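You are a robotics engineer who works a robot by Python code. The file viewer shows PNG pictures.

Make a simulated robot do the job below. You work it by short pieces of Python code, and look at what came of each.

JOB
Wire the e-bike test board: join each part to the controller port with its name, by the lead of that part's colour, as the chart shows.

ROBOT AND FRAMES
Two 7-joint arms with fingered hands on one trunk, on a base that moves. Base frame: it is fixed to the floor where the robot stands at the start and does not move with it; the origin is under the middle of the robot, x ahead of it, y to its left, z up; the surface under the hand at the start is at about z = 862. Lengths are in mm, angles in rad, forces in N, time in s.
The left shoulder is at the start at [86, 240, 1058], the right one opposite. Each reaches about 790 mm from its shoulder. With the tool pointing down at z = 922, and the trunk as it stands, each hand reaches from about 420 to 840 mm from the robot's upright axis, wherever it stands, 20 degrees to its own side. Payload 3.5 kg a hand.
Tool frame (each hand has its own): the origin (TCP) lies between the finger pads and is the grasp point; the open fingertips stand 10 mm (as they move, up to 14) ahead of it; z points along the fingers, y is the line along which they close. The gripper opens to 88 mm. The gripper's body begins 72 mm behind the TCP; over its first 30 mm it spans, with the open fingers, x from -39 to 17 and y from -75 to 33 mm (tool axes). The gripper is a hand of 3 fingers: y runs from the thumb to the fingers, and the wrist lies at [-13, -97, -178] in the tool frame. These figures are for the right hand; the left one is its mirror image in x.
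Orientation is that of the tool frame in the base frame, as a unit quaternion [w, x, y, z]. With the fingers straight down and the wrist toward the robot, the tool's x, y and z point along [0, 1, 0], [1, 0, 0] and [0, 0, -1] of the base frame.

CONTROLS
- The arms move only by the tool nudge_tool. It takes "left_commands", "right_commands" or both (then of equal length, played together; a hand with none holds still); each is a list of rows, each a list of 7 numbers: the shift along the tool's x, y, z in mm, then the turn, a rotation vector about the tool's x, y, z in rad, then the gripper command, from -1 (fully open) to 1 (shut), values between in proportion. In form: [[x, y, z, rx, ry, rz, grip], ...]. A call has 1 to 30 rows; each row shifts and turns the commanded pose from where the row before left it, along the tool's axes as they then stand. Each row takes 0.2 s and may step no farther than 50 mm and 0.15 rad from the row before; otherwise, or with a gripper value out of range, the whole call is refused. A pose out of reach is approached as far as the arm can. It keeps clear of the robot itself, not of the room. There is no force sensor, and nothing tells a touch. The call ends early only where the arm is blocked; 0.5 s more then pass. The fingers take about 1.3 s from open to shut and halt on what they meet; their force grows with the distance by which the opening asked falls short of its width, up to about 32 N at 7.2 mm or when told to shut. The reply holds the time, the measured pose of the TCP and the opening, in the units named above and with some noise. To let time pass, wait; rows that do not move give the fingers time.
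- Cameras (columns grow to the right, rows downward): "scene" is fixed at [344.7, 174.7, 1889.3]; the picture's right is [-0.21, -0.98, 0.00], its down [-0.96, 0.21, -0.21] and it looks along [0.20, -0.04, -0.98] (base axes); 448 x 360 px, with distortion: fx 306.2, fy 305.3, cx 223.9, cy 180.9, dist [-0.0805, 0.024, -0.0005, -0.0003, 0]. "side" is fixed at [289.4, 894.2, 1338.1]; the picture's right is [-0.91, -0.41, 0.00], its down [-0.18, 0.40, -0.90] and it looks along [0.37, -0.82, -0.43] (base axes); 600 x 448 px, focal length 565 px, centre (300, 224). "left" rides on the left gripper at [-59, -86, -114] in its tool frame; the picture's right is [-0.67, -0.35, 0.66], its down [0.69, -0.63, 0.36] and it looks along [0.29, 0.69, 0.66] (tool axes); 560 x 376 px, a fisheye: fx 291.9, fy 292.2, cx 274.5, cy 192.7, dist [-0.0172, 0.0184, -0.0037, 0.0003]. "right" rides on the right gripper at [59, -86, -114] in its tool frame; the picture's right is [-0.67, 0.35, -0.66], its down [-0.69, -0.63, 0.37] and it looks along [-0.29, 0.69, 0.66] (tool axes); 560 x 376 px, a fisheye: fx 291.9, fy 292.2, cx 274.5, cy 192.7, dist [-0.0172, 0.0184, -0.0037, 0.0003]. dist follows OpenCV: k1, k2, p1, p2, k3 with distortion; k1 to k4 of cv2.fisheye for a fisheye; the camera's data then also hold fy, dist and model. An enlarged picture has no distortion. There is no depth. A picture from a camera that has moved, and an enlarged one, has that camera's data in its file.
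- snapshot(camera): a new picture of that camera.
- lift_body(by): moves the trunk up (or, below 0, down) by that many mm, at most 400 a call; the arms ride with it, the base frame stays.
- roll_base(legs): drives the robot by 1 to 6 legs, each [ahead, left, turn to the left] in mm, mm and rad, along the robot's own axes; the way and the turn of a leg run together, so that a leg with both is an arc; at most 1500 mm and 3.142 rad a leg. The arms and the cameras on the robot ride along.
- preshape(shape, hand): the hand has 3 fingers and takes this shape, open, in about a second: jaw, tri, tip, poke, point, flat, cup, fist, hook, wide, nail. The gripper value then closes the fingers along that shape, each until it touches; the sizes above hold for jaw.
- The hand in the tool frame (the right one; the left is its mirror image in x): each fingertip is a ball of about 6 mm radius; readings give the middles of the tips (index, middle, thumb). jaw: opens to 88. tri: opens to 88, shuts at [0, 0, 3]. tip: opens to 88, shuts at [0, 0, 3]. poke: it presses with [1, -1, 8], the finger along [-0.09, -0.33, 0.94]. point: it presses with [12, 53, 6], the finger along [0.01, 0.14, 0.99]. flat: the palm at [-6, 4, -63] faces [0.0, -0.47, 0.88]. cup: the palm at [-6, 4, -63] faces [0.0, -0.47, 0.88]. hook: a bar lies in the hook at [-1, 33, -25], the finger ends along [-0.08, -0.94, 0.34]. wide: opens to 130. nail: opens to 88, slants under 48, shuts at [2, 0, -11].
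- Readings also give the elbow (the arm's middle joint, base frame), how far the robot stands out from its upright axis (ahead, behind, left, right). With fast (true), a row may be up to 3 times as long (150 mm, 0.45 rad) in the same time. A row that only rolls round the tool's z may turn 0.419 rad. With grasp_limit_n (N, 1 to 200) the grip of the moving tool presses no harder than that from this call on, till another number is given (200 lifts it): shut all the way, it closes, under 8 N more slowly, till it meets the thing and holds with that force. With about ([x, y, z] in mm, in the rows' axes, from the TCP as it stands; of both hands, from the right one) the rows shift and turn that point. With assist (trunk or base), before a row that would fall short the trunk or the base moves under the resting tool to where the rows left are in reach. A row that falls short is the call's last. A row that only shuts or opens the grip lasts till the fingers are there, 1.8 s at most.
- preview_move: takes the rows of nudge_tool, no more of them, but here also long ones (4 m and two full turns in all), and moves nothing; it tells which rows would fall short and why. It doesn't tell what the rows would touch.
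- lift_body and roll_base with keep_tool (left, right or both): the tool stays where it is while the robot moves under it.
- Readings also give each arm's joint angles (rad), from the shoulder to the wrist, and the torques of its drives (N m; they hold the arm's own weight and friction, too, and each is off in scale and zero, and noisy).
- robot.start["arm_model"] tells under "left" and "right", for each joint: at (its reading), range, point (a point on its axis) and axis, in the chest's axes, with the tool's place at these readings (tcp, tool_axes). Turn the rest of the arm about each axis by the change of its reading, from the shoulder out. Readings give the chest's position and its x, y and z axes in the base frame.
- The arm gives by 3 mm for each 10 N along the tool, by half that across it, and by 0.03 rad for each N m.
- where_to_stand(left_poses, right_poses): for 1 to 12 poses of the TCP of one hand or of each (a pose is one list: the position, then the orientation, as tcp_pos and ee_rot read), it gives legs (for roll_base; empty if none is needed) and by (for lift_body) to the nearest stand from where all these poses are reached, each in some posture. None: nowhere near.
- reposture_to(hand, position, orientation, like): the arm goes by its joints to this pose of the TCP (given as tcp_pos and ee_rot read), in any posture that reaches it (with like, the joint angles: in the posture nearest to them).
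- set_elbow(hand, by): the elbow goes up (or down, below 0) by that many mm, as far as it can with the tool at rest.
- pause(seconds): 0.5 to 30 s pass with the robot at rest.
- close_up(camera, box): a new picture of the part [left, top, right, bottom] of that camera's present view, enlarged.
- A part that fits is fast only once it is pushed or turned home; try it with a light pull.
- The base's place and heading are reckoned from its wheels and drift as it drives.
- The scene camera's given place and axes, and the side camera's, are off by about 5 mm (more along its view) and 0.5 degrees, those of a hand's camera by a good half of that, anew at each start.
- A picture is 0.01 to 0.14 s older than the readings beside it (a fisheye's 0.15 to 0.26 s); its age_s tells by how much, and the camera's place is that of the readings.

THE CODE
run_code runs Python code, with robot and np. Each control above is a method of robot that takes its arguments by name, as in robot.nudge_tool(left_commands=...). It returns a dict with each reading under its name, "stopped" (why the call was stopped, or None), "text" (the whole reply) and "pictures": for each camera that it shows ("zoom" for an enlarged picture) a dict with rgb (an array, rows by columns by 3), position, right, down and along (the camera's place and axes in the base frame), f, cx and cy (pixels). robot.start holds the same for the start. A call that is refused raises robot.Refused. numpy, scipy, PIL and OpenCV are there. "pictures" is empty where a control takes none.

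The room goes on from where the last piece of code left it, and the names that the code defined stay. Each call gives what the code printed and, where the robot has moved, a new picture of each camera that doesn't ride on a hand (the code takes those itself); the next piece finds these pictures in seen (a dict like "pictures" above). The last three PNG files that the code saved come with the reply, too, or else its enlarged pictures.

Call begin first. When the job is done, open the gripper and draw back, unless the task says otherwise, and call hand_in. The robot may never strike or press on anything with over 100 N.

Request:
begin()

```text
The code runs in /workdir/runs/start0.
time_s: 0.0
left_tcp_pos: [377.8, 317.2, 1098.3]
left_ee_rot: [0.0, 0.707, 0.707, -0.001]
left_grip_width: 87.5
left_shape: jaw
left_fingertips: [[-5.1, 48.4, 2.0], [8.7, 50.3, 3.6], [-0.2, -50.2, 0.7]]
left_joint angles: [0.199, 1.785, 0.866, 2.246, 2.416, -1.977, 1.52]
left_joint torques: [4.96, 8.07, 3.78, -1.72, -0.21, 0.08, 0.07]
left_elbow: [128.1, 524.8, 1139.8]
right_tcp_pos: [404.1, -20.7, 1171.9]
right_ee_rot: [-0.001, 0.707, 0.707, 0.0]
right_grip_width: 87.2
right_shape: jaw
right_fingertips: [[5.1, 48.4, 1.6], [-8.8, 50.0, 2.9], [0.2, -50.1, 0.6]]
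right_joint angles: [2.615, 0.963, -1.382, 1.922, -1.967, 1.962, -2.253]
right_joint torques: [7.11, 1.85, 3.36, -5.14, -0.36, -0.16, 0.0]
right_elbow: [283.0, -320.4, 1313.8]
trunk travel left (down, up): [-150.0, 305.0]
robot x, y, heading: [-0.2, 3.5, 0.004]
stands out: [468.0, 234.0, 599.0, 372.0]
chest position: [45.8, 0.7, 1067.1]
chest axes: [[0.9696, -0.0003, -0.2446], [0.0, 1.0, -0.0012], [0.2446, 0.0011, 0.9696]]
at 0 s; pictures: scene, side
```

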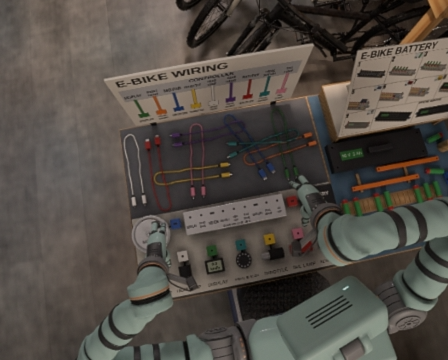

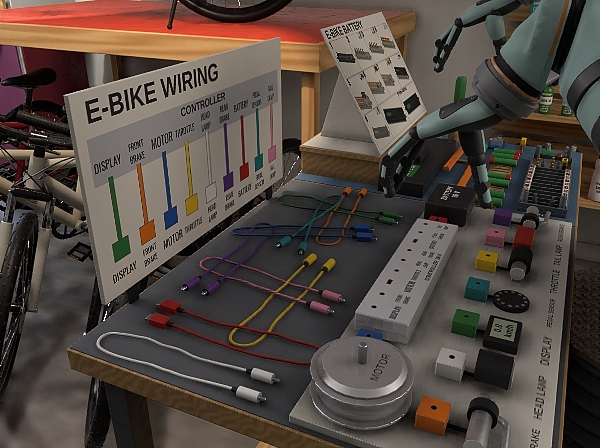

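```python
from PIL import Image
import cv2
print(robot.start.keys())
print(robot.start['arm_model'])
def save(p,name):
    Image.fromarray(p['rgb']).save(name)
r=robot.close_up(camera='scene',box=[110,170,330,310]); z=r['pictures']['zoom']; save(z,'a.png'); print({k:v for k,v in z.items() if k!='rgb'}, z['rgb'].shape)
r=robot.close_up(camera='scene',box=[110,90,330,230]); save(r['pictures']['zoom'],'b.png')
r=robot.close_up(camera='side',box=[50,30,310,300]); save(r['pictures']['zoom'],'c.png')
```

```text
dict_keys(['stopped', 'text', 'time_s', 'left_tcp_pos', 'left_ee_rot', 'left_grip_width', 'left_shape', 'left_fingertips', 'left_joint angles', 'left_joint torques', 'left_elbow', 'right_tcp_pos', 'right_ee_rot', 'right_grip_width', 'right_shape', 'right_fingertips', 'right_joint angles', 'right_joint torques', 'right_elbow', 'trunk travel left (down, up)', 'robot x, y, heading', 'stands out', 'chest position', 'chest axes', 'pictures', 'arm_model'])
{'left': {'at': [0.19844, 1.78634, 0.86638, 2.24641, 2.41519, -1.97746, 1.52053], 'range': [[-1.15192, 2.96706], [-0.40143, 2.56563], [-2.56563, 2.56563], [0.03491, 2.51327], [-2.86234, 2.86234], [-2.86234, 2.86234], [-3.00197, 3.00197]], 'point': [[36.6, 171.8, 0.8], [40.5, 239.1, 1.3], [41.9, 327.2, 20.8], [59.2, 527.3, 91.1], [101.8, 475.8, 159.9], [173.2, 327.3, 263.1], [216.1, 327.4, 228.7]], 'axis': [[0.0011, -0.955, -0.2966], [0.9799, -0.0582, 0.1911], [-0.0157, -0.9761, -0.2166], [0.8756, 0.0911, -0.4744], [-0.3669, 0.7642, -0.5304], [-0.931, -0.044, -0.3623], [-0.7804, -0.0015, 0.6252]], 'slides': [False, False, False, False, False, False, False], 'tcp': [311.0, 314.9, 114.6], 'tool_axes': [[-0.0009, 1.0, 0.0012], [0.969, 0.0005, 0.247], [0.247, 0.0014, -0.969]]}, 'right': {'at': [2.6152, 0.96412, -1.3816, 1.92108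, -1.96681, 1.9614, -2.25252], 'range': [[-1.15192, 2.96706], [-0.40143, 2.56563], [-2.56563, 2.56563], [0.03491, 2.51327], [-2.86234, 2.86234], [-2.86234, 2.86234], [-3.00197, 3.00197]], 'point': [[36.7, -174.2, 0.4], [46.6, -230.7, 35.9], [82.2, -265.8, 111.2], [169.1, -321.1, 297.3], [180.9, -231.2, 328.6], [180.2, -37.1, 339.3], [223.1, -37.0, 304.8]], 'axis': [[-0.0006, -0.9557, 0.2944], [0.8661, -0.1477, -0.4776], [0.3933, -0.3885, 0.8333], [-0.9087, -0.026, 0.4167], [-0.0033, 0.9985, 0.0552], [-0.0316, 0.5471, -0.8365], [0.7796, 0.0018, -0.6262]], 'slides': [False, False, False, False, False, False, False], 'tcp': [317.8, -24.0, 190.7], 'tool_axes': [[-0.001, 1.0, 0.0017], [0.9693, 0.0005, 0.2458], [0.2458, 0.0019, -0.9693]]}}
{'position': array([ 344.7,  174.7, 1889.3]), 'right': array([-0.2127, -0.9771,  0.    ]), 'down': array([-0.9559,  0.2081, -0.2071]), 'along': array([ 0.2024, -0.0441, -0.9783]), 'f': 608.8, 'cx': 231.8, 'cy': 58.1, 'age_s': 0.038} (358, 448, 3)
at 0 s; pictures: a.png, b.png, c.png
```

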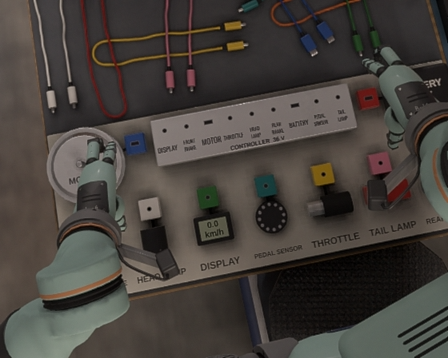

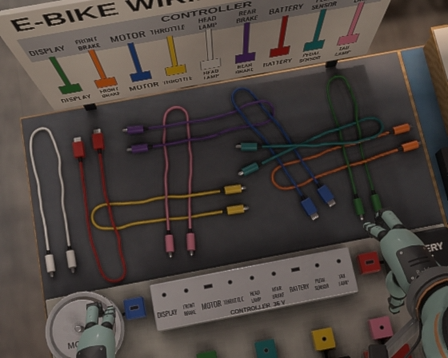

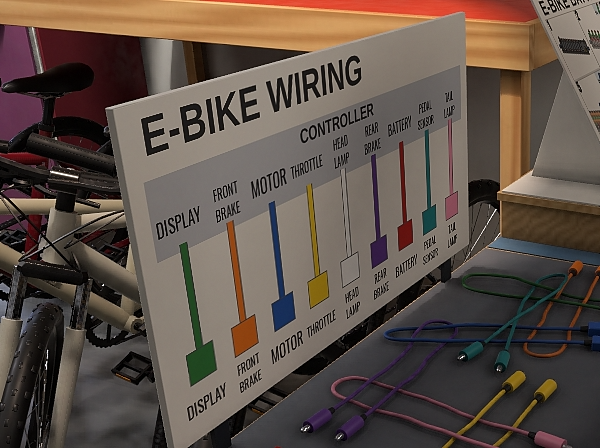

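```python
r=robot.close_up(camera='side',box=[200,340,300,420]); save(r['pictures']['zoom'],'a.png')
r=robot.close_up(camera='side',box=[330,200,560,400]); save(r['pictures']['zoom'],'b.png')
r=robot.close_up(camera='side',box=[260,175,420,315]); save(r['pictures']['zoom'],'c.png')
```

```text
at 0 s; pictures: a.png, b.png, c.png
```

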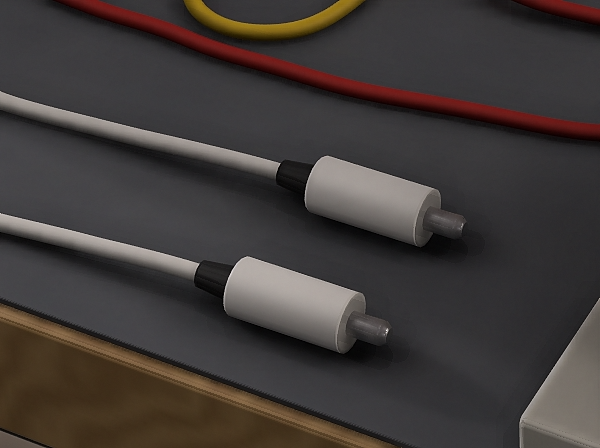

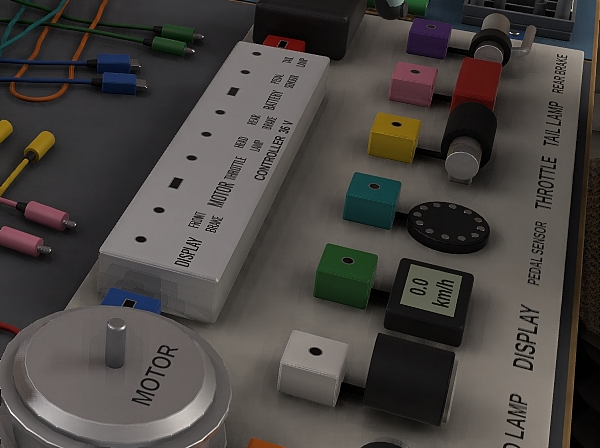

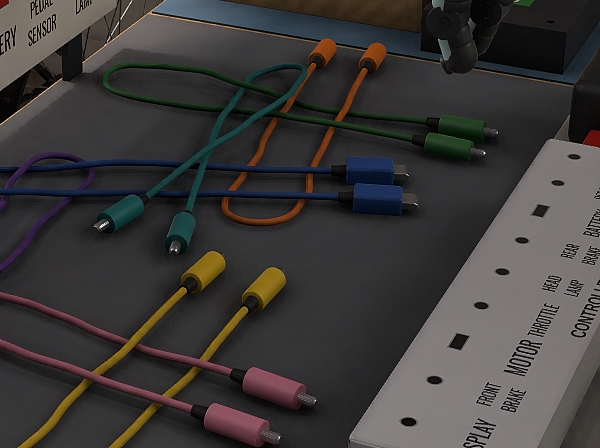

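```python
r=robot.snapshot(camera='left'); p=r['pictures']['left']; save(p,'a.png'); print({k:v for k,v in p.items() if k!='rgb'})
r=robot.snapshot(camera='right'); p=r['pictures']['right']; save(p,'b.png'); print({k:v for k,v in p.items() if k!='rgb'})
print(r['text'])
for c in ['scene','side']: print({k:v for k,v in robot.start['pictures'][c].items() if k!='rgb'})
```

```text
{'position': array([ 293.6,  259.6, 1213.6]), 'right': array([-0.3477, -0.6707, -0.6553]), 'down': array([-0.631 ,  0.6843, -0.3654]), 'along': array([ 0.6935,  0.2864, -0.6611]), 'f': 291.9, 'cx': 274.5, 'cy': 192.7, 'fy': 292.2, 'dist': array([-0.0172,  0.0184, -0.0037,  0.0003]), 'model': 'fisheye', 'age_s': 0.232}
{'position': array([ 318. ,   36.8, 1286.7]), 'right': array([ 0.3499, -0.6707,  0.6541]), 'down': array([-0.6303, -0.6849, -0.3653]), 'along': array([ 0.693 , -0.2845, -0.6624]), 'f': 291.9, 'cx': 274.5, 'cy': 192.7, 'fy': 292.2, 'dist': array([-0.0172,  0.0184, -0.0037,  0.0003]), 'model': 'fisheye', 'age_s': 0.237}
taken
{'position': array([ 344.7,  174.7, 1889.3]), 'right': array([-0.2127, -0.9771,  0.    ]), 'down': array([-0.9559,  0.2081, -0.2071]), 'along': array([ 0.2024, -0.0441, -0.9783]), 'f': 306.2, 'cx': 223.9, 'cy': 180.9, 'fy': 305.3, 'dist': array([-0.0805,  0.024 , -0.0005, -0.0003,  0.    ]), 'model': 'radial', 'age_s': 0.038}
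{'position': array([ 289.4,  894.2, 1338.1]), 'right': array([-0.9139, -0.4059,  0.    ]), 'down': array([-0.1762,  0.3967, -0.9009]), 'along': array([ 0.3656, -0.8234, -0.434 ]), 'f': 565.3, 'cx': 300.0, 'cy': 224.0, 'age_s': 0.035}
at 0 s; pictures: a.png, b.png
```

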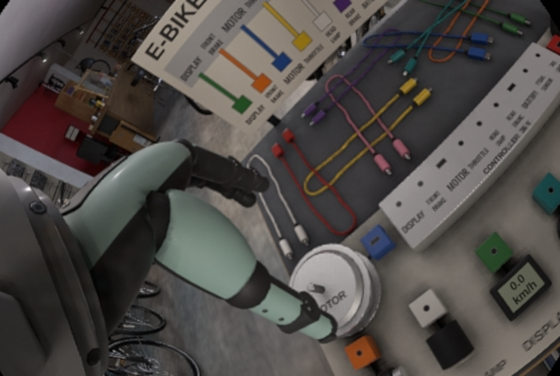

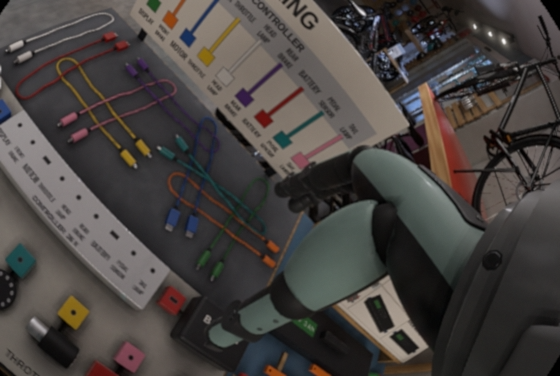

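```python
import time
from scipy.spatial.transform import Rotation as Rot
np.set_printoptions(precision=2,suppress=True,linewidth=160)
def camR(p): 
    M=np.array([p['right'],p['down'],p['along']],float).T
    u,s,vt=np.linalg.svd(M); return u@vt
def Kmat(p): return np.array([[p['f'],0,p['cx']],[0,p.get('fy',p['f']),p['cy']],[0,0,1.]])
def pix2n(p,uv):
    uv=np.array(uv,float).reshape(-1,1,2); m=p.get('model')
    if m=='fisheye': n=cv2.fisheye.undistortPoints(uv,Kmat(p),np.array(p['dist'],float))
    elif m=='radial': n=cv2.undistortPoints(uv,Kmat(p),np.array(p['dist'],float))
    else: n=cv2.undistortPoints(uv,Kmat(p),None)
    n=n.reshape(-1,2); return np.c_[n,np.ones(len(n))]
def ray(p,uv):
    d=pix2n(p,uv)[0]; d=camR(p)@d; return np.array(p['position'],float),d/np.linalg.norm(d)
def proj(p,X):
    X=np.array(X,float).reshape(-1,3); c=(X-p['position'])@camR(p); m=p.get('model')
    if m=='fisheye':
        r=np.hypot(c[:,0],c[:,1]); th=np.arctan2(r,c[:,2]); k=p['dist']
        td=th*(1+k[0]*th**2+k[1]*th**4+k[2]*th**6+k[3]*th**8); n=c[:,:2]*(td/np.maximum(r,1e-9))[:,None]
    elif m=='radial':
        return cv2.projectPoints(c,np.zeros(3),np.zeros(3),Kmat(p),np.array(p['dist'],float))[0].reshape(-1,2)
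    else: n=c[:,:2]/c[:,2:]
    return n*[p['f'],p.get('fy',p['f'])]+[p['cx'],p['cy']]
def onz(p,uv,z):
    o,d=ray(p,uv); return o+d*(z-o[2])/d[2]
def tri(rays):
    A=np.zeros((3,3));b=np.zeros(3)
    for o,d in rays:
        M=np.eye(3)-np.outer(d,d);A+=M;b+=M@o
    X=np.linalg.solve(A,b); return X,[float(np.linalg.norm(np.cross(X-o,d))) for o,d in rays]
sa=robot.close_up(camera='scene',box=[110,170,330,310])['pictures']['zoom']
sb=robot.close_up(camera='side',box=[330,200,560,400])['pictures']['zoom']
pts={'c_disp':((164,130),(141,239)),'c_tail':((338,97),(256,54)),'white':((149,208),(316,351)),'green':((208,196),(348,260)),'teal':((265,185),(374,186)),'yellow':((322,174),(398,124)),'pink':((379,162),(416,71))}
for k,(a,b) in pts.items(): print(k,tri([ray(sa,a),ray(sb,b)]))
s2=robot.close_up(camera='scene',box=[110,90,330,230])['pictures']['zoom']
s3=robot.close_up(camera='side',box=[200,340,300,420])['pictures']['zoom']
for a,b in [((51,262),(292,303)),((70,258),(370,200))]: print(tri([ray(s2,a),ray(s3,b)]))
for k,a in dict(red=(79,147),purple=(135,130),pink=(170,243),yel=(233,190),teal=(248,147),blue=(310,209),green=(361,207),orange=(402,130),matTL=(22,120),matTR=(425,48)).items(): print(k,onz(s2,a,860))
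```

```text
c_disp (array([457.67, 262.95, 901.74]), [1.5246359756518348, 1.5246359756519958])
c_tail (array([451.02, -25.6 , 900.82]), [2.4555639270547998, 2.4555639270547474])
white (array([342.29, 310.85, 889.67]), [1.530370188088914, 1.530370188089034])
green (array([340.45, 215.06, 889.12]), [1.4398137441510452, 1.4398137441510674])
teal (array([338.12, 122.01, 889.98]), [1.7096260771089598, 1.709626077108881])
yellow (array([335.03,  28.39, 890.92]), [1.2386572206559392, 1.238657220655958])
pink (array([333.63, -66.27, 891.33]), [0.9306022452706252, 0.9306022452706337])
(array([556.19, 442.36, 860.53]), [1.177548697029391, 1.177548697029634])
(array([555.11, 409.13, 863.  ]), [0.6717683040036874, 0.6717683040036633])
red [746.8  362.68 860.  ]
purple [756.92 260.62 860.  ]
pink [544.34 239.1  860.  ]
yel [612.66 114.4  860.  ]
teal [683.5   71.91 860.  ]
blue [551.38  -8.03 860.  ]
green [536.12 -94.79 860.  ]
orange [ 656.31 -201.54  860.  ]
matTL [818.12 453.52 860.  ]
matTR [ 799.81 -285.02  860.  ]
at 0 s; pictures: 011_zoom.png, 012_zoom.png, 013_zoom.png
```

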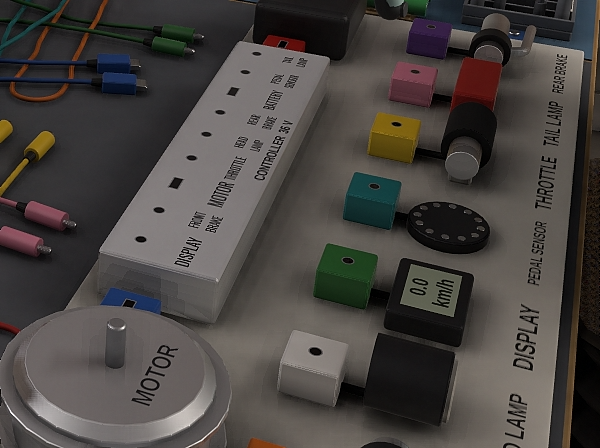

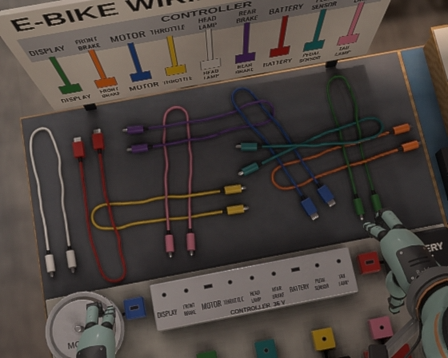

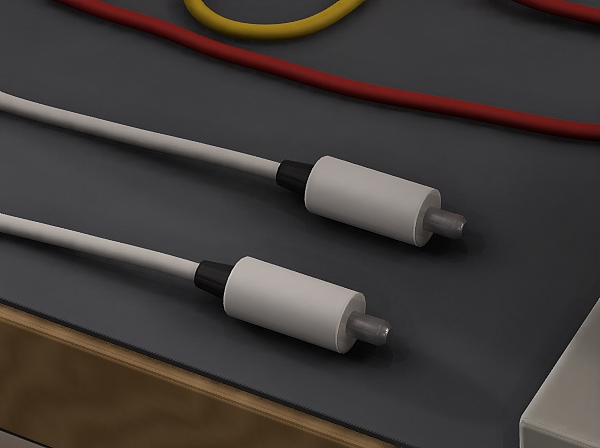

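```python
S=dict(robot.start)
def upd(r):
    for k,v in r.items():
        if k not in('pictures','text'): S[k]=v
    if r.get('stopped'): print('STOPPED:',r['stopped'])
    return r
def q2R(q): return Rot.from_quat([q[1],q[2],q[3],q[0]]).as_matrix()
def R2q(R):
    q=Rot.from_matrix(R).as_quat(); return [float(q[3]),float(q[0]),float(q[1]),float(q[2])]
def pose(h): return np.array(S[h+'_tcp_pos'],float),q2R(S[h+'_ee_rot'])
def zoom(cam,box): return robot.close_up(camera=cam,box=[float(b) for b in box])['pictures']['zoom']
base={c:robot.start['pictures'][c] for c in['scene','side']}
SZ={'scene':(448,360),'side':(600,448),'left':(560,376),'right':(560,376)}
def snap(cam): return robot.snapshot(camera=cam)['pictures'][cam]
def zat(cam,X,k=6,p=None):
    if p is None: p=base[cam] if cam in base else snap(cam)
    u,v=proj(p,X)[0]; W,H=SZ[cam]; w,h=W/k,H/k
    u=min(max(u,w/2),W-w/2); v=min(max(v,h/2),H-h/2)
    return zoom(cam,[u-w/2,v-h/2,u+w/2,v+h/2])
def mosaic(ims,name,cols=2):
    ims=[i['rgb'] if isinstance(i,dict) else i for i in ims]
    h=max(i.shape[0] for i in ims); w=max(i.shape[1] for i in ims); rows=(len(ims)+cols-1)//cols
    M=np.zeros((rows*h,cols*w,3),np.uint8)
    for n,i in enumerate(ims): M[(n//cols)*h:(n//cols)*h+i.shape[0],(n%cols)*w:(n%cols)*w+i.shape[1]]=i
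    Image.fromarray(M).save(name)
def gam(im,g=0.65):
    im=im['rgb'] if isinstance(im,dict) else im
    return (255*(im/255.)**g).astype(np.uint8)
ims=[];ims2=[]
for sh in ['jaw','tri','tip','nail']:
    r=upd(robot.preshape(shape=sh,hand='left'))
    r=upd(robot.nudge_tool(left_commands=[[0,0,0,0,0,0,0.68]]))
    print(sh,S['left_grip_width'],S['left_fingertips'])
    ims.append(gam(zat('side',pose('left')[0]+[-10,0,35],k=3)))
    ims2.append(gam(zoom('left',[100,100,400,300])))
    upd(robot.nudge_tool(left_commands=[[0,0,0,0,0,0,-1]]))
print(r['text'])
mosaic(ims,'a.png');mosaic(ims2,'b.png')
```

```text
jaw 13.7 [[-5.7, 13.2, 2.6], [8.8, 13.2, 2.9], [-0.2, -14.6, 2.9]]
tri 12.4 [[-6.1, 12.8, 3.6], [7.8, 12.4, 2.8], [-0.3, -11.0, 2.4]]
tip 15.9 [[0.3, 10.9, 3.5], [6.9, -3.1, -39.9], [0.0, -14.2, 1.1]]
nail 14.9 [[-2.1, 12.5, -9.5], [6.6, -2.6, -40.3], [-1.9, -14.1, -12.1]]
time_s: 27.7
left_tcp_pos: [378.6, 316.1, 1100.1]
left_ee_rot: [0.0, 0.707, 0.707, -0.001]
left_grip_width: 14.9
left_shape: nail
left_fingertips: [[-2.1, 12.5, -9.5], [6.6, -2.6, -40.3], [-1.9, -14.1, -12.1]]
left_joint angles: [0.201, 1.791, 0.869, 2.244, 2.423, -1.979, 1.525]
left_joint torques: [5.17, 8.05, 4.22, -1.78, -0.2, 0.08, 0.11]
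left_elbow: [127.2, 528.2, 1140.5]
right_tcp_pos: [403.9, -20.7, 1172.2]
right_ee_rot: [-0.001, 0.707, 0.707, -0.002]
right_grip_width: 87.2
right_shape: jaw
right_fingertips: [[5.1, 48.4, 1.6], [-8.8, 50.0, 2.9], [0.2, -50.1, 0.6]]
right_joint angles: [2.616, 0.963, -1.382, 1.92, -1.965, 1.963, -2.255]
right_joint torques: [6.99, 1.95, 3.13, -5.15, -0.39, -0.15, -0.06]
right_elbow: [281.3, -319.8, 1314.2]
left joints allow a turn about the tool's z of: [1.047, -1.396]
trunk travel left (down, up): [-150.0, 305.0]
robot x, y, heading: [-0.2, 3.5, 0.004]
stands out: [468.0, 234.0, 598.0, 372.0]
chest position: [45.8, 0.7, 1067.1]
chest axes: [[0.9696, -0.0003, -0.2446], [0.0, 1.0, -0.0012], [0.2446, 0.0011, 0.9696]]
at 33 s; pictures: scene, side, a.png, b.png
```

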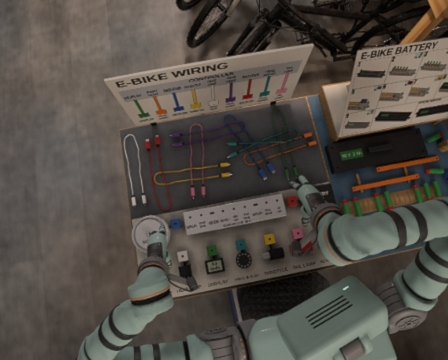

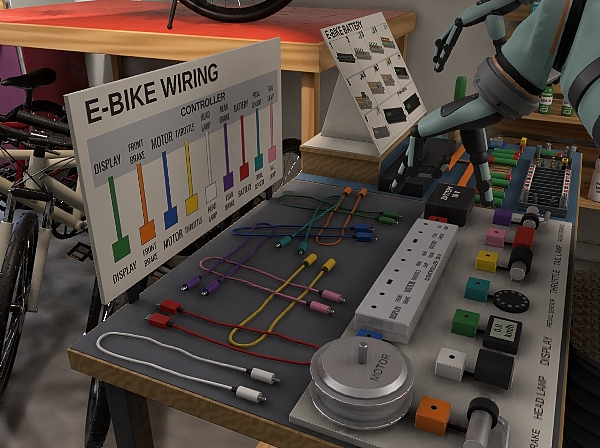

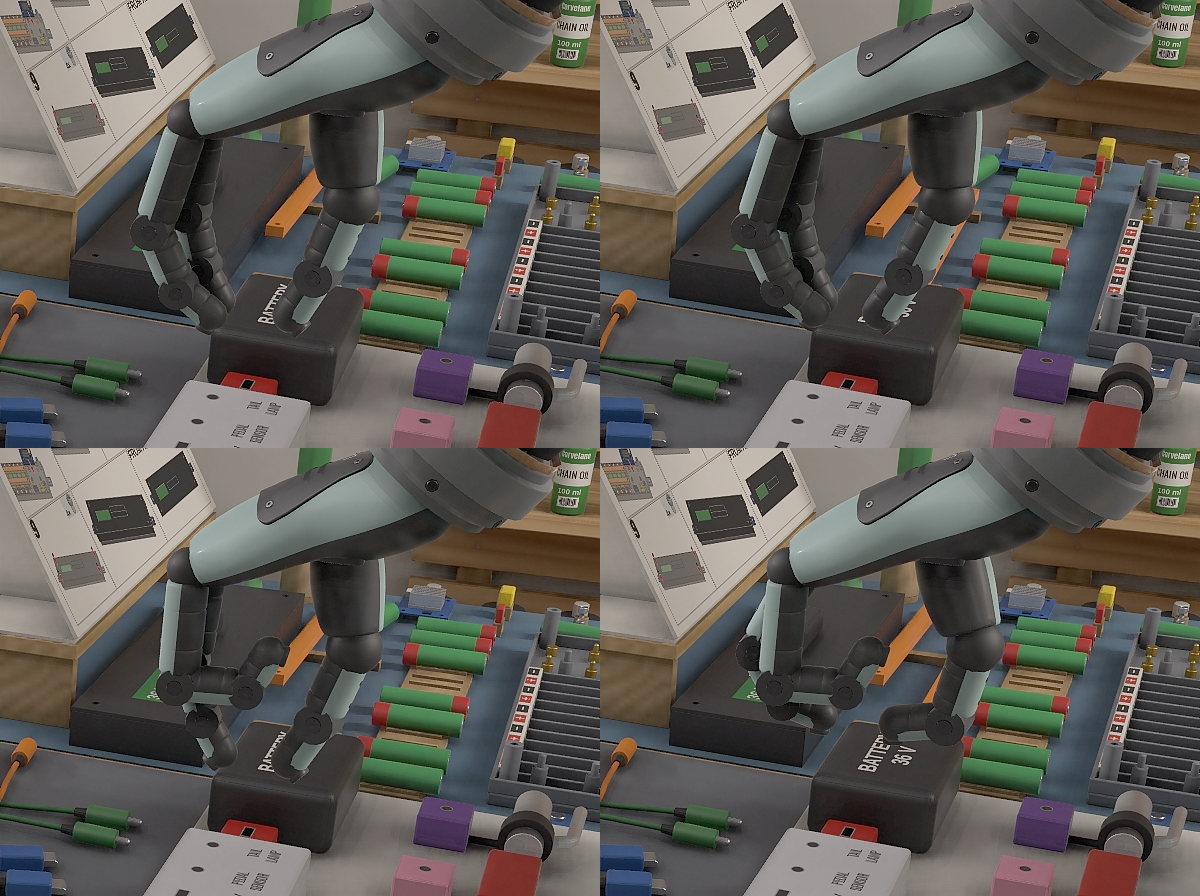

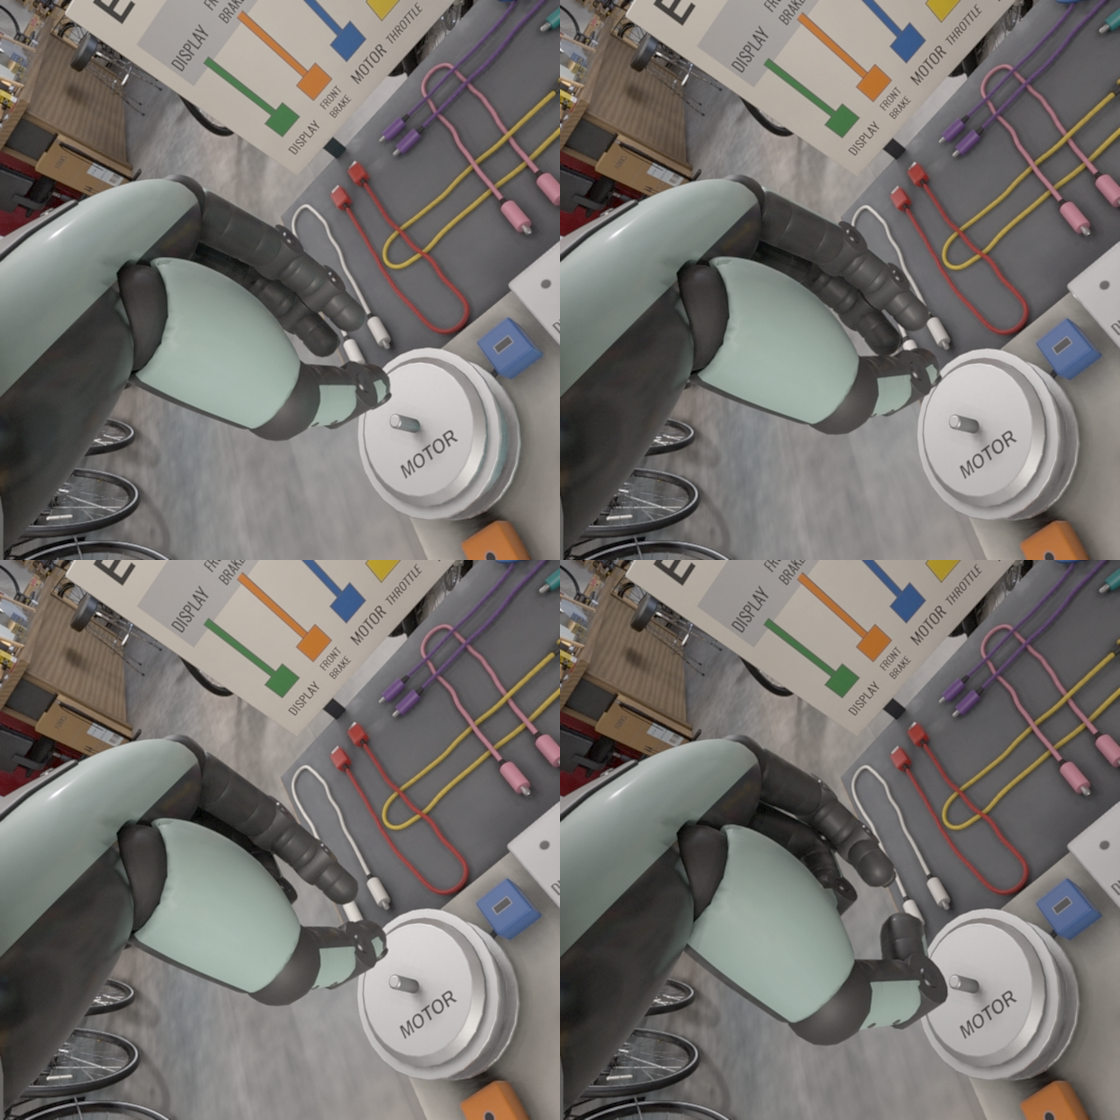

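```python
upd(robot.preshape(shape='tip',hand='left'))
upd(robot.nudge_tool(left_commands=[[0,0,0,0,0,0,0.68]]))
a=gam(zat('side',pose('left')[0]+[0,0,15],k=6))
upd(robot.preshape(shape='jaw',hand='left'))
upd(robot.nudge_tool(left_commands=[[0,0,0,0,0,0,0.68]]))
b=gam(zat('side',pose('left')[0]+[0,0,15],k=6))
mosaic([a,b],'a.png')
for i in range(5):
    r=upd(robot.pause(seconds=0.5)); print('p',S['left_tcp_pos'],S['left_ee_rot'],S['left_grip_width'])
for i in range(4):
    r=upd(robot.nudge_tool(left_commands=[[0,0,0,0,0,0,0.68]])); print('n',S['left_tcp_pos'],S['left_ee_rot'])
for i in range(4):
    r=upd(robot.nudge_tool(left_commands=[[0.5,0,0,0,0,0,0.68]])); print('x',S['left_tcp_pos'],S['left_ee_rot'])
for i in range(4):
    r=upd(robot.nudge_tool(left_commands=[[-0.5,0,0,0,0,0,0.68]])); print('-x',S['left_tcp_pos'],S['left_ee_rot'])
print(r['text'], r['pictures'].keys(), r['left_ee_rot'])
print(robot.preview_move(left_commands=[[0,0,100,0,0,0,0.68]])['text'])
print([m for m in dir(robot) if not m.startswith('_')])
```

```text
p [378.6, 316.2, 1100.1] [0.0, 0.707, 0.707, -0.001] 14.3
p [378.6, 316.2, 1100.1] [0.0, 0.707, 0.707, -0.001] 14.4
p [378.6, 316.1, 1100.1] [0.0, 0.707, 0.707, -0.001] 14.4
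p [378.6, 316.2, 1100.1] [0.0, 0.707, 0.707, -0.001] 14.4
p [378.6, 316.2, 1100.1] [0.0, 0.707, 0.707, -0.001] 14.4
n [378.6, 316.2, 1100.1] [0.0, 0.707, 0.707, -0.001]
n [378.6, 316.1, 1100.1] [0.0, 0.707, 0.707, -0.001]
n [378.6, 316.2, 1100.1] [0.0, 0.707, 0.707, -0.001]
n [378.6, 316.2, 1100.1] [0.0, 0.707, 0.707, -0.001]
x [376.9, 316.1, 1101.3] [0.0, 0.707, 0.707, -0.001]
x [377.1, 316.3, 1101.5] [0.0, 0.707, 0.707, -0.001]
x [377.1, 316.5, 1101.6] [0.0, 0.707, 0.707, -0.001]
x [376.8, 319.4, 1101.6] [0.0, 0.707, 0.707, -0.002]
-x [377.7, 318.6, 1100.5] [0.0, 0.707, 0.707, -0.001]
-x [377.7, 318.7, 1100.5] [0.0, 0.707, 0.707, -0.001]
-x [377.5, 317.7, 1101.3] [0.0, 0.707, 0.707, -0.001]
-x [377.2, 316.6, 1101.1] [0.0, 0.707, 0.707, -0.001]
time_s: 47.7
left_tcp_pos: [377.2, 316.6, 1101.1]
left_ee_rot: [0.0, 0.707, 0.707, -0.001]
left_grip_width: 14.4
left_shape: jaw
left_fingertips: [[-5.5, 12.9, 3.2], [8.6, 12.7, 2.6], [0.5, -14.1, 2.7]]
left_joint angles: [0.201, 1.789, 0.873, 2.246, 2.426, -1.984, 1.527]
left_joint torques: [4.34, 8.65, 4.29, -1.55, -0.19, 0.09, 0.08]
left_elbow: [124.9, 528.9, 1139.4]
right_tcp_pos: [403.8, -20.7, 1172.2]
right_ee_rot: [-0.001, 0.707, 0.707, -0.002]
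right_grip_width: 87.2
right_shape: jaw
right_fingertips: [[5.1, 48.4, 1.6], [-8.8, 50.0, 2.9], [0.2, -50.1, 0.6]]
right_joint angles: [2.616, 0.963, -1.382, 1.92, -1.965, 1.963, -2.255]
right_joint torques: [7.39, 2.11, 2.92, -4.98, -0.36, -0.18, -0.03]
right_elbow: [281.3, -319.8, 1314.2]
left joints allow a turn about the tool's z of: [1.047, -1.396]
trunk travel left (down, up): [-150.0, 305.0]
robot x, y, heading: [-0.2, 3.5, 0.004]
stands out: [468.0, 234.0, 598.0, 372.0]
chest position: [45.8, 0.8, 1067.1]
chest axes: [[0.9696, -0.0003, -0.2446], [0.0, 1.0, -0.0012], [0.2446, 0.0011, 0.9696]] dict_keys([]) [0.0, 0.707, 0.707, -0.001]
every row is in reach
left fingertips at the last pose, as now bent (base frame): [[391.0, 311.0, 998.0], [391.0, 325.0, 998.0], [364.0, 316.0, 998.0]]
['Refused', 'start']
at 48 s; pictures: scene, side, a.png
```

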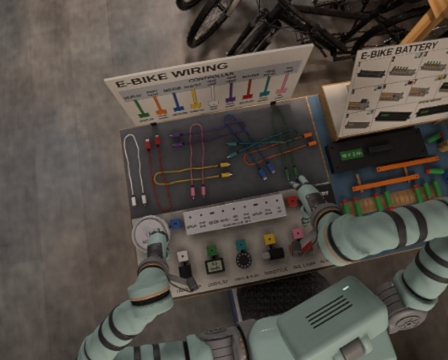

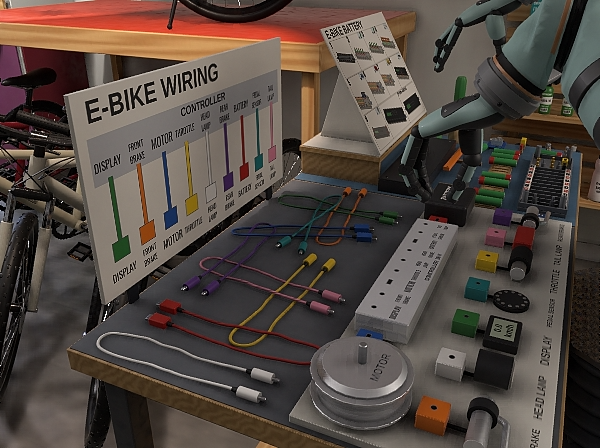

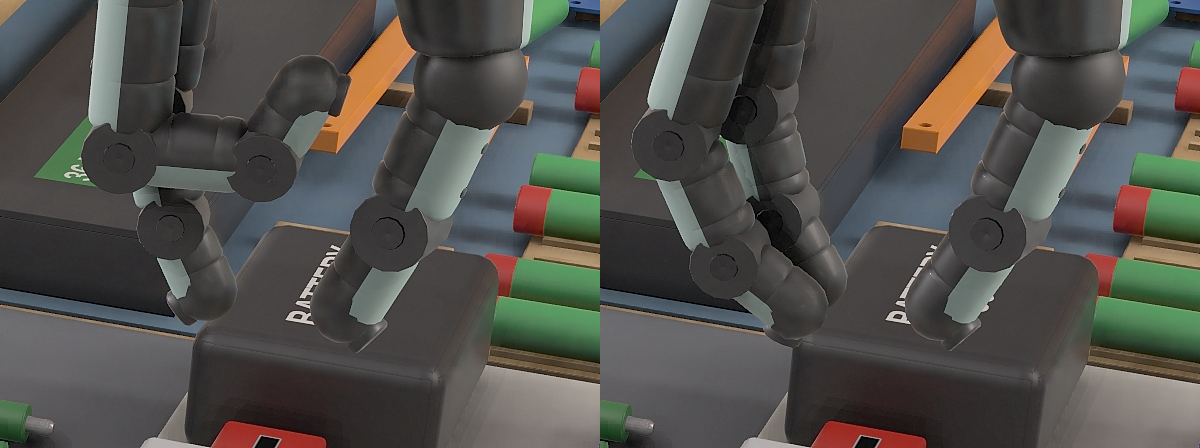

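```python
from scipy.optimize import least_squares
AM=robot.start['arm_model']
def chest(): return np.array(S['chest position'],float),np.array(S['chest axes'],float).T
def fk(h,q,ch=None,full=False):
    m=AM[h]; R=np.eye(3); t=np.zeros(3); pts=[];axs=[]
    for i in range(7):
        a=np.array(m['axis'][i]);a=a/np.linalg.norm(a);p=np.array(m['point'][i])
        pts.append(R@p+t);axs.append(R@a)
        Ri=Rot.from_rotvec(a*(q[i]-m['at'][i])).as_matrix()
        t=t+R@(p-Ri@p); R=R@Ri
    cp,cR=ch if ch is not None else chest()
    P=cp+cR@(R@np.array(m['tcp'])+t); RR=cR@R@np.array(m['tool_axes']).T
    if full: return P,RR,np.array(pts)@cR.T+cp,np.array(axs)@cR.T
    return P,RR
for h in['left','right']:
    P,RR,pts,_=fk(h,S[h+'_joint angles'],full=True); print(P,RR,pose(h)[0],pts,S[h+'_elbow'],sep='\n')
```

```text
[ 373.75  314.71 1103.81]
[[ 0.  1.  0.]
 [ 1. -0. -0.]
 [-0.  0. -1.]]
[ 377.2  316.6 1101.1]
[[  81.48  172.59 1058.72]
 [  85.44  239.89 1058.16]
 [  91.59  327.96 1076.86]
 [ 125.43  527.92 1141.26]
 [ 182.95  476.28 1198.05]
 [ 276.37  327.54 1281.42]
 [ 309.58  327.53 1237.59]]
[124.9, 528.9, 1139.4]
[ 400.1  -23.  1174.2]
[[-0.  1. -0.]
 [ 1.  0. -0.]
 [-0. -0. -1.]]
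[ 403.8  -20.7 1172.2]
[[  81.48 -173.41 1058.72]
 [  99.75 -229.87 1090.8 ]
 [ 152.69 -264.8  1155.2 ]
 [ 282.43 -319.67 1314.57]
 [ 301.51 -229.74 1341.92]
 [ 303.44  -35.62 1352.2 ]
 [ 336.5   -35.64 1308.18]]
[281.3, -319.8, 1314.2]
at 48 s; pictures: none, as the robot has not moved
```

```python
def skew(a): return np.array([[0,-a[2],a[1]],[a[2],0,-a[0]],[-a[1],a[0],0]])
_A={h:np.array(AM[h]['axis'])/np.linalg.norm(AM[h]['axis'],axis=1)[:,None] for h in AM}
_K={h:[skew(a) for a in _A[h]] for h in AM}; _K2={h:[k@k for k in _K[h]] for h in AM}
_P={h:np.array(AM[h]['point']) for h in AM}; _RG={h:np.array(AM[h]['range']) for h in AM}
I3=np.eye(3)
def fk(h,q,ch=None,full=False):
    m=AM[h]; R=I3; t=np.zeros(3); pts=[];axs=[]
    for i in range(7):
        p=_P[h][i]; pts.append(R@p+t);axs.append(R@_A[h][i]); th=q[i]-m['at'][i]
        Ri=I3+np.sin(th)*_K[h][i]+(1-np.cos(th))*_K2[h][i]
        t=t+R@(p-Ri@p); R=R@Ri
    cp,cR=ch if ch is not None else chest()
    P=cp+cR@(R@np.array(m['tcp'])+t); RR=cR@R@np.array(m['tool_axes']).T
    if full: return P,RR,np.array(pts)@cR.T+cp,np.array(axs)@cR.T
    return P,RR
def rv(R): return cv2.Rodrigues(np.ascontiguousarray(R))[0].ravel()
def Rv(v): return cv2.Rodrigues(np.array(v,float))[0]
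def ik(h,p,R,q0,ch=None,it=60,ns=0.1):
    q=np.array(q0,float); lo,hi=_RG[h].T; mid=(lo+hi)/2
    for k in range(it):
        P,RR,pts,axs=fk(h,q,ch,True)
        e=np.r_[(p-P)/300,rv(R@RR.T)]
        J=np.r_[np.cross(axs,P-pts).T/300,axs.T]
        Jp=J.T@np.linalg.inv(J@J.T+1e-3*np.eye(6))
        dq=Jp@e
        if k<it-10:
            g=-((q-mid)/((hi-lo)/2))**5*ns; dq+=g-Jp@(J@g)
        n=np.abs(dq).max()
        if n>0.3: dq*=0.3/n
        q=np.clip(q+dq,lo,hi)
        if n<1e-4: break
    P,RR,pts,axs=fk(h,q,ch,True)
    err=np.linalg.norm(p-P)+300*np.linalg.norm(rv(R@RR.T))
    return q,err,float(np.minimum(q-lo,hi-q).min()),pts
CMD={h:pose(h) for h in['left','right']}
GR={'left':0.68,'right':-1}
def gv(w): return float(np.clip(1-2*w/88.,-1,1))
def rows_to(h,p,R,start=None,step=25,astep=0.1,grip=None,n=None):
    p0,R0=start if start is not None else CMD[h]
    g=GR[h] if grip is None else grip
    w=rv(R0.T@R); p=np.array(p,float)
    if n is None: n=max(1,int(np.ceil(max(np.linalg.norm(p-p0)/step,np.linalg.norm(w)/astep)-1e-9)))
    rows=[]
    for i in range(n):
        Ri=R0@Rv(w*i/n); rows.append([float(x) for x in np.r_[Ri.T@(p-p0)/n,w/n,g]])
    return rows
def perr(h,p=None,R=None):
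    P,RR=pose(h)
    if p is None: p,R=CMD[h]
    return P-p, rv(RR@R.T)
def goto(h,p,R=None,step=25,astep=0.1,grip=None,quiet=False,n=None,**kw):
    if R is None: R=CMD[h][1]
    p=np.array(p,float); rows=rows_to(h,p,R,step=step,astep=astep,grip=grip,n=n)
    if grip is not None: GR[h]=grip
    for i in range(0,len(rows),30):
        r=upd(robot.nudge_tool(**{h+'_commands':rows[i:i+30]},**kw))
        if r['stopped']:
            print(r['text']); CMD[h]=pose(h); return False
    CMD[h]=(p,R); e,w=perr(h)
    if not quiet: print(h,'at',pose(h)[0],'err',e,np.degrees(w),'w',S[h+'_grip_width'])
    if np.linalg.norm(e)>8: print('BIG ERROR',r['text'])
    return True
def grip(h,g,**kw):
    GR[h]=g; r=upd(robot.nudge_tool(**{h+'_commands':[[0,0,0,0,0,0,g]]},**kw)); return S[h+'_grip_width']
def preview(h,p,R,start=None):
    return robot.preview_move(**{h+'_commands':rows_to(h,p,R,start=start,step=1e4,astep=10)})['text']
RD=np.array([[0,1,0],[1,0,0],[0,0,-1.]])
def Rz(a): return Rv([0,0,np.radians(a)])
def Rx(a): return Rv([np.radians(a),0,0])
def Ry(a): return Rv([0,np.radians(a),0])
VIEWS=[]
def view(h):
    p=snap(h); p['tcp']=pose(h); p['cam']=h; return p
ims=[]
v=view('left');VIEWS.append(v)
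for p,R in [((420,330,1030),RD),((480,260,1030),Rz(-30)@RD),((520,330,1020),Rz(-40)@RD)]:
    print(preview('left',np.array(p),R)); goto('left',p,R); upd(robot.pause(seconds=0.5)); v=view('left');VIEWS.append(v);ims.append(gam(v)); print(S['chest position'],S['robot x, y, heading'])
mosaic(ims,'a.png')
```

```text
every row is in reach
left fingertips at the last pose, as now bent (base frame): [[433.0, 325.0, 1027.0], [433.0, 339.0, 1027.0], [406.0, 330.0, 1027.0]]
left at [ 420.8  329.2 1029.6] err [ 0.8 -0.8 -0.4] [-0.16  0.16 -0.16] w 14.4
[46.0, 0.8, 1067.0] [-0.2, 3.5, 0.004]
every row is in reach
left fingertips at the last pose, as now bent (base frame): [[489.0, 249.0, 1027.0], [496.0, 261.0, 1027.0], [468.0, 267.0, 1027.0]]
left at [ 481.7  259.7 1029.2] err [ 1.7 -0.3 -0.8] [0.1  0.06 0.26] w 14.4
[46.4, 1.6, 1067.4] [-0.2, 3.5, 0.004]
every row is in reach
left fingertips at the last pose, as now bent (base frame): [[527.0, 318.0, 1017.0], [536.0, 329.0, 1017.0], [510.0, 339.0, 1017.0]]
left at [ 520.2  330.5 1018.9] err [ 0.2  0.5 -1.1] [-0.06 -0.15 -0.2 ] w 14.4
[46.0, 2.0, 1067.3] [-0.2, 3.5, 0.004]
at 53 s; pictures: scene, side, a.png
```

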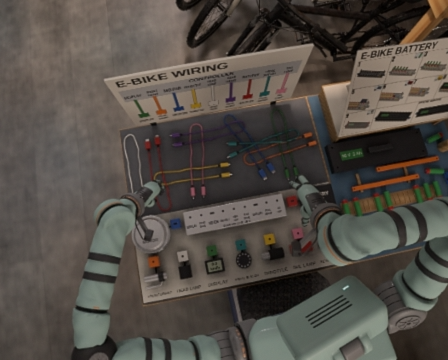

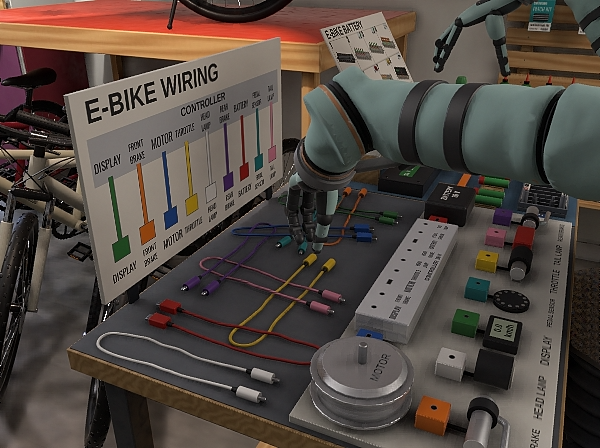

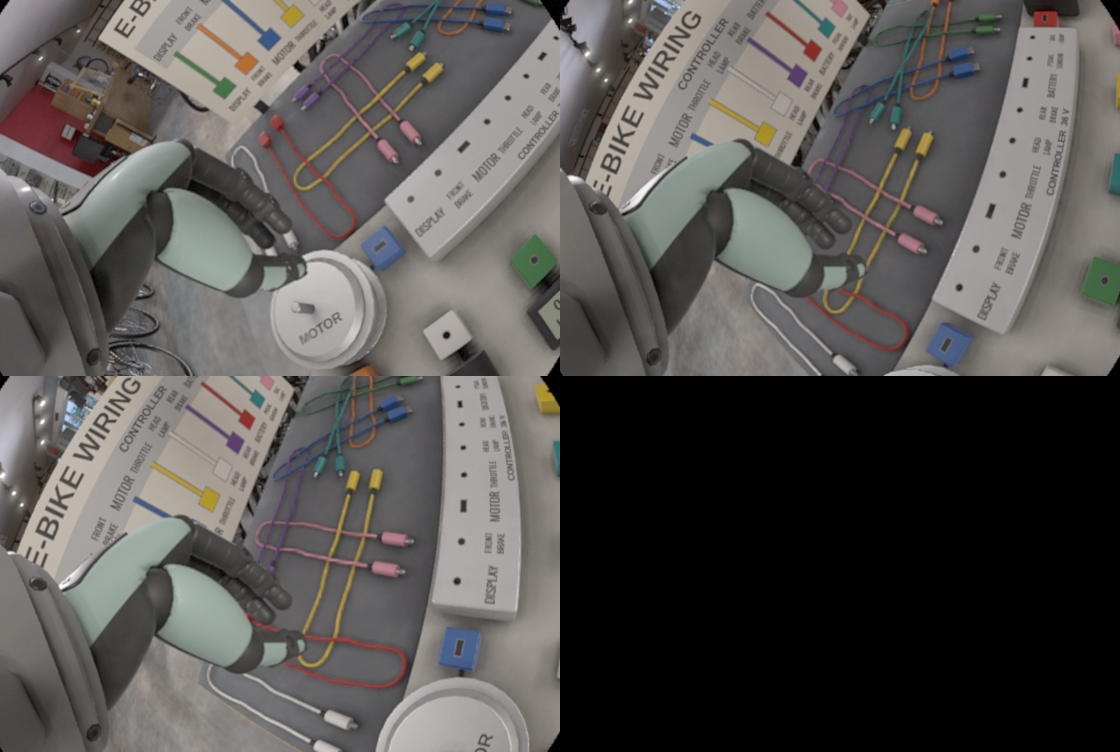

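```python
cols=['green','orange','blue','yellow','white','purple','red','teal','pink']
H={}
for i,c in enumerate(cols): H['c_'+c]=np.array([457.67,262.95,901.5])+(np.array([451.02,-25.6,901.5])-np.array([457.67,262.95,901.5]))*i/8
for i,c in enumerate(['orange','white','green','teal','yellow','pink','purple']): H['p_'+c]=np.array([344.5-2.2*i,404.5-94.3*i,890.])
H['p_blue']=onz(sa,(135,144),890); H['p_red']=onz(sa,(368,98),890)
print(H['p_blue'],H['p_red'])
CAL={c:np.zeros(6) for c in SZ}
def cor(p,cam,cal=None):
    d=CAL[cam] if cal is None else cal
    R=camR(p); q=dict(p); q['position']=np.array(p['position'])+R@d[:3]; R=R@Rv(d[3:])
    q['right'],q['down'],q['along']=R.T; q['cam']=cam; return q
def rect(p,c,half=12,res=0.1,halfy=None):
    # top view: up=+x, left=+y
    hy=half if halfy is None else halfy
    n=int(round(2*half/res)); m=int(round(2*hy/res)); ii,jj=np.mgrid[0:n,0:m]
    X=np.c_[c[0]+half-(ii.ravel()+.5)*res,c[1]+hy-(jj.ravel()+.5)*res,np.full(n*m,c[2])]
    uv=proj(p,X).astype(np.float32)
    return cv2.remap(p['rgb'],uv[:,0].reshape(n,m),uv[:,1].reshape(n,m),cv2.INTER_LINEAR)
def dethole(pc,X,isrect,half=12,res=0.1,maxd=9):
    im=rect(pc,X,half,res); g=cv2.GaussianBlur(im.max(2).astype(np.float32),(0,0),1.5)
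    best=None; dk=np.percentile(g[g>0],2) if (g>0).any() else 0
    for f in (0.5,0.35):
        th=dk+f*(np.median(g)-dk)
        n,lab,st,cen=cv2.connectedComponentsWithStats((g<th).astype(np.uint8))
        for k in range(1,n):
            a=st[k,4]*res*res; w,hh=st[k,2]*res,st[k,3]*res
            if st[k,0]==0 or st[k,1]==0 or st[k,0]+st[k,2]==g.shape[1] or st[k,1]+st[k,3]==g.shape[0]: continue
            ok=(35<a<80 and 10<w<15 and 3.5<hh<7.5) if isrect else (20<a<45 and abs(w-hh)<0.9 and a/(w*hh)>0.7)
            d=np.hypot(*((cen[k]+.5)*res-half))
            if ok and d<maxd and (best is None): best=(cen[k],w,hh,a)
        if best: break
    if best is None: return None,im,None
    c=best[0]; return np.array([X[0]+half-(c[1]+.5)*res,X[1]+half-(c[0]+.5)*res,X[2]]),im,best[1:]
OBS=[]; NV=[0]
def observe(cam,keys=None,store=True,verbose=False):
    p=base[cam] if cam in base else snap(cam); pc=cor(p,cam); W,Hh=SZ[cam]; out={};ims=[]; NV[0]+=1
    for k in (keys or H):
        u,v=proj(pc,H[k])[0]; dv=H[k]-pc['position']
        if not(15<u<W-15 and 15<v<Hh-15) or dv@pc['along']<=0 or -dv[2]/np.linalg.norm(dv)<0.25: continue
        s=max(W/12,16*p['f']/np.linalg.norm(dv)); sy=max(Hh/12,s*Hh/W*1.2)
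        if cam in('left','right'): s=sy=max(32,16*p['f']/np.linalg.norm(dv))
        z=zoom(cam,[max(0,u-s),max(0,v-sy),min(W,u+s),min(Hh,v+sy)]); zc=cor(z,cam)
        X,im,info=dethole(zc,H[k],k[2:] in('blue','red'))
        im=gam(im).copy()
        if X is not None:
            d=X-zc['position']; dc=camR(zc).T@d; dc/=np.linalg.norm(dc)
            o=dict(cam=cam,key=k,pos=np.array(z['position']),R=camR(z),d=dc,view=NV[0],Rb=camR(p))
            if store: OBS.append(o)
            out[k]=X
            cv2.circle(im,(int((H[k][1]-X[1]+12)*10),int((H[k][0]-X[0]+12)*10)),3,(255,0,0),-1)
            if verbose: print(cam,k,X-H[k],np.array(info),np.degrees(np.linalg.norm(rv(camR(z).T@camR(p)))))
        cv2.putText(im,k,(2,14),0,0.5,(255,255,0),1); ims.append(im)
    return out,ims
t=time.time()
o,i1=observe('left',verbose=True); o,i2=observe('scene',verbose=True); o,i3=observe('side',verbose=True); print(time.time()-t)
mosaic(i1,'a.png',6);mosaic(i2,'b.png',6);mosaic(i3,'c.png',6)
```

```text
[445.2 314.2 890. ] [437.53 -76.2  890.  ]
left c_green [1.03 0.12 0.  ] [ 6.8   6.6  33.65] 0.0
left c_orange [1.03 0.77 0.  ] [ 6.8   6.7  33.94] 0.0
left c_blue [0.94 1.49 0.  ] [13.4   6.1  75.64] 0.0
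left c_yellow [0.9  2.27 0.  ] [ 6.8  6.6 33.8] 0.0
left c_white [0.86 2.86 0.  ] [ 6.8   6.6  33.71] 0.0
left c_purple [0.8 3.6 0. ] [ 6.8   6.6  33.64] 0.0
left c_red [0.74 4.14 0.  ] [13.4   5.9  74.94] 0.0
left p_blue [4.95 0.04 0.  ] [13.2   5.9  71.76] 0.0
scene c_green [-2.36 -0.55  0.  ] [ 6.8   6.7  35.15] 0.0
scene c_orange [-2.39 -0.47  0.  ] [ 6.8   6.7  35.19] 0.0
scene c_blue [-2.39 -0.36  0.  ] [13.6   6.2  78.63] 0.0
scene c_yellow [-2.38 -0.2   0.  ] [ 6.8   6.7  35.16] 0.0
scene c_white [-2.35 -0.15  0.  ] [ 6.9  6.7 35.3] 0.0
scene c_purple [-2.36  0.02  0.  ] [ 6.9   6.7  35.36] 0.0
scene c_red [-2.34  0.14  0.  ] [13.6   6.1  78.42] 0.0
scene c_teal [-2.3   0.38  0.  ] [ 6.8  6.6 34.3] 0.0
scene c_pink [-2.28  0.46  0.  ] [ 6.8  6.7 35. ] 0.0
scene p_orange [-2.93  1.48  0.  ] [ 6.6  6.4 32.5] 0.0
scene p_white [-2.92  0.82  0.  ] [ 7.    6.9  37.66] 0.0
scene p_green [-2.84  0.21  0.  ] [ 6.    5.9  27.19] 0.0
scene p_teal [-2.79 -0.3   0.  ] [ 6.2   6.   28.28] 0.0
scene p_yellow [-2.66 -0.86  0.  ] [ 6.7   6.5  34.25] 0.0
scene p_pink [-2.63 -1.34  0.  ] [ 6.7   6.5  33.41] 0.0
scene p_blue [1.2  0.45 0.  ] [13.1   5.5  66.37] 0.0
scene p_red [-0.06 -0.51  0.  ] [13.2   5.7  70.36] 0.0
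side c_green [ 1.8  -0.11  0.  ] [ 7.    6.7  35.03] 0.0
side c_orange [ 1.86 -0.13  0.  ] [ 7.1   6.7  35.18] 0.0
side c_blue [1.85 0.04 0.  ] [13.8   6.3  79.07] 0.0
side c_yellow [1.88 0.21 0.  ] [ 7.1  6.7 35.9] 0.0
side c_white [1.93 0.16 0.  ] [ 7.    6.7  35.77] 0.0
side c_purple [1.94 0.32 0.  ] [ 7.    6.7  35.67] 0.0
side c_red [1.96 0.3  0.  ] [13.8   6.2  79.93] 0.0
side c_teal [1.97 0.47 0.  ] [ 7.1   6.7  35.81] 0.0
side c_pink [2.01 0.48 0.  ] [ 7.    6.8  36.23] 0.0
side p_orange [1.72 2.01 0.  ] [ 6.8   6.9  35.14] 0.0
side p_white [1.75 1.59 0.  ] [ 7.2   7.   36.67] 0.0
side p_green [1.77 1.12 0.  ] [ 6.5   6.4  31.39] 0.0
side p_teal [1.76 0.75 0.  ] [ 6.7   6.3  31.22] 0.0
side p_yellow [1.78 0.09 0.  ] [ 7.    6.8  35.16] 0.0
side p_pink [ 1.79 -0.65  0.  ] [ 6.9   6.8  35.54] 0.0
side p_purple [ 1.81 -1.5   0.  ] [ 6.2   6.4  28.61] 0.0
side p_red [4.19 0.13 0.  ] [13.3   6.   72.69] 0.0
33.884066104888916
at 53 s; pictures: a.png, b.png, c.png
```

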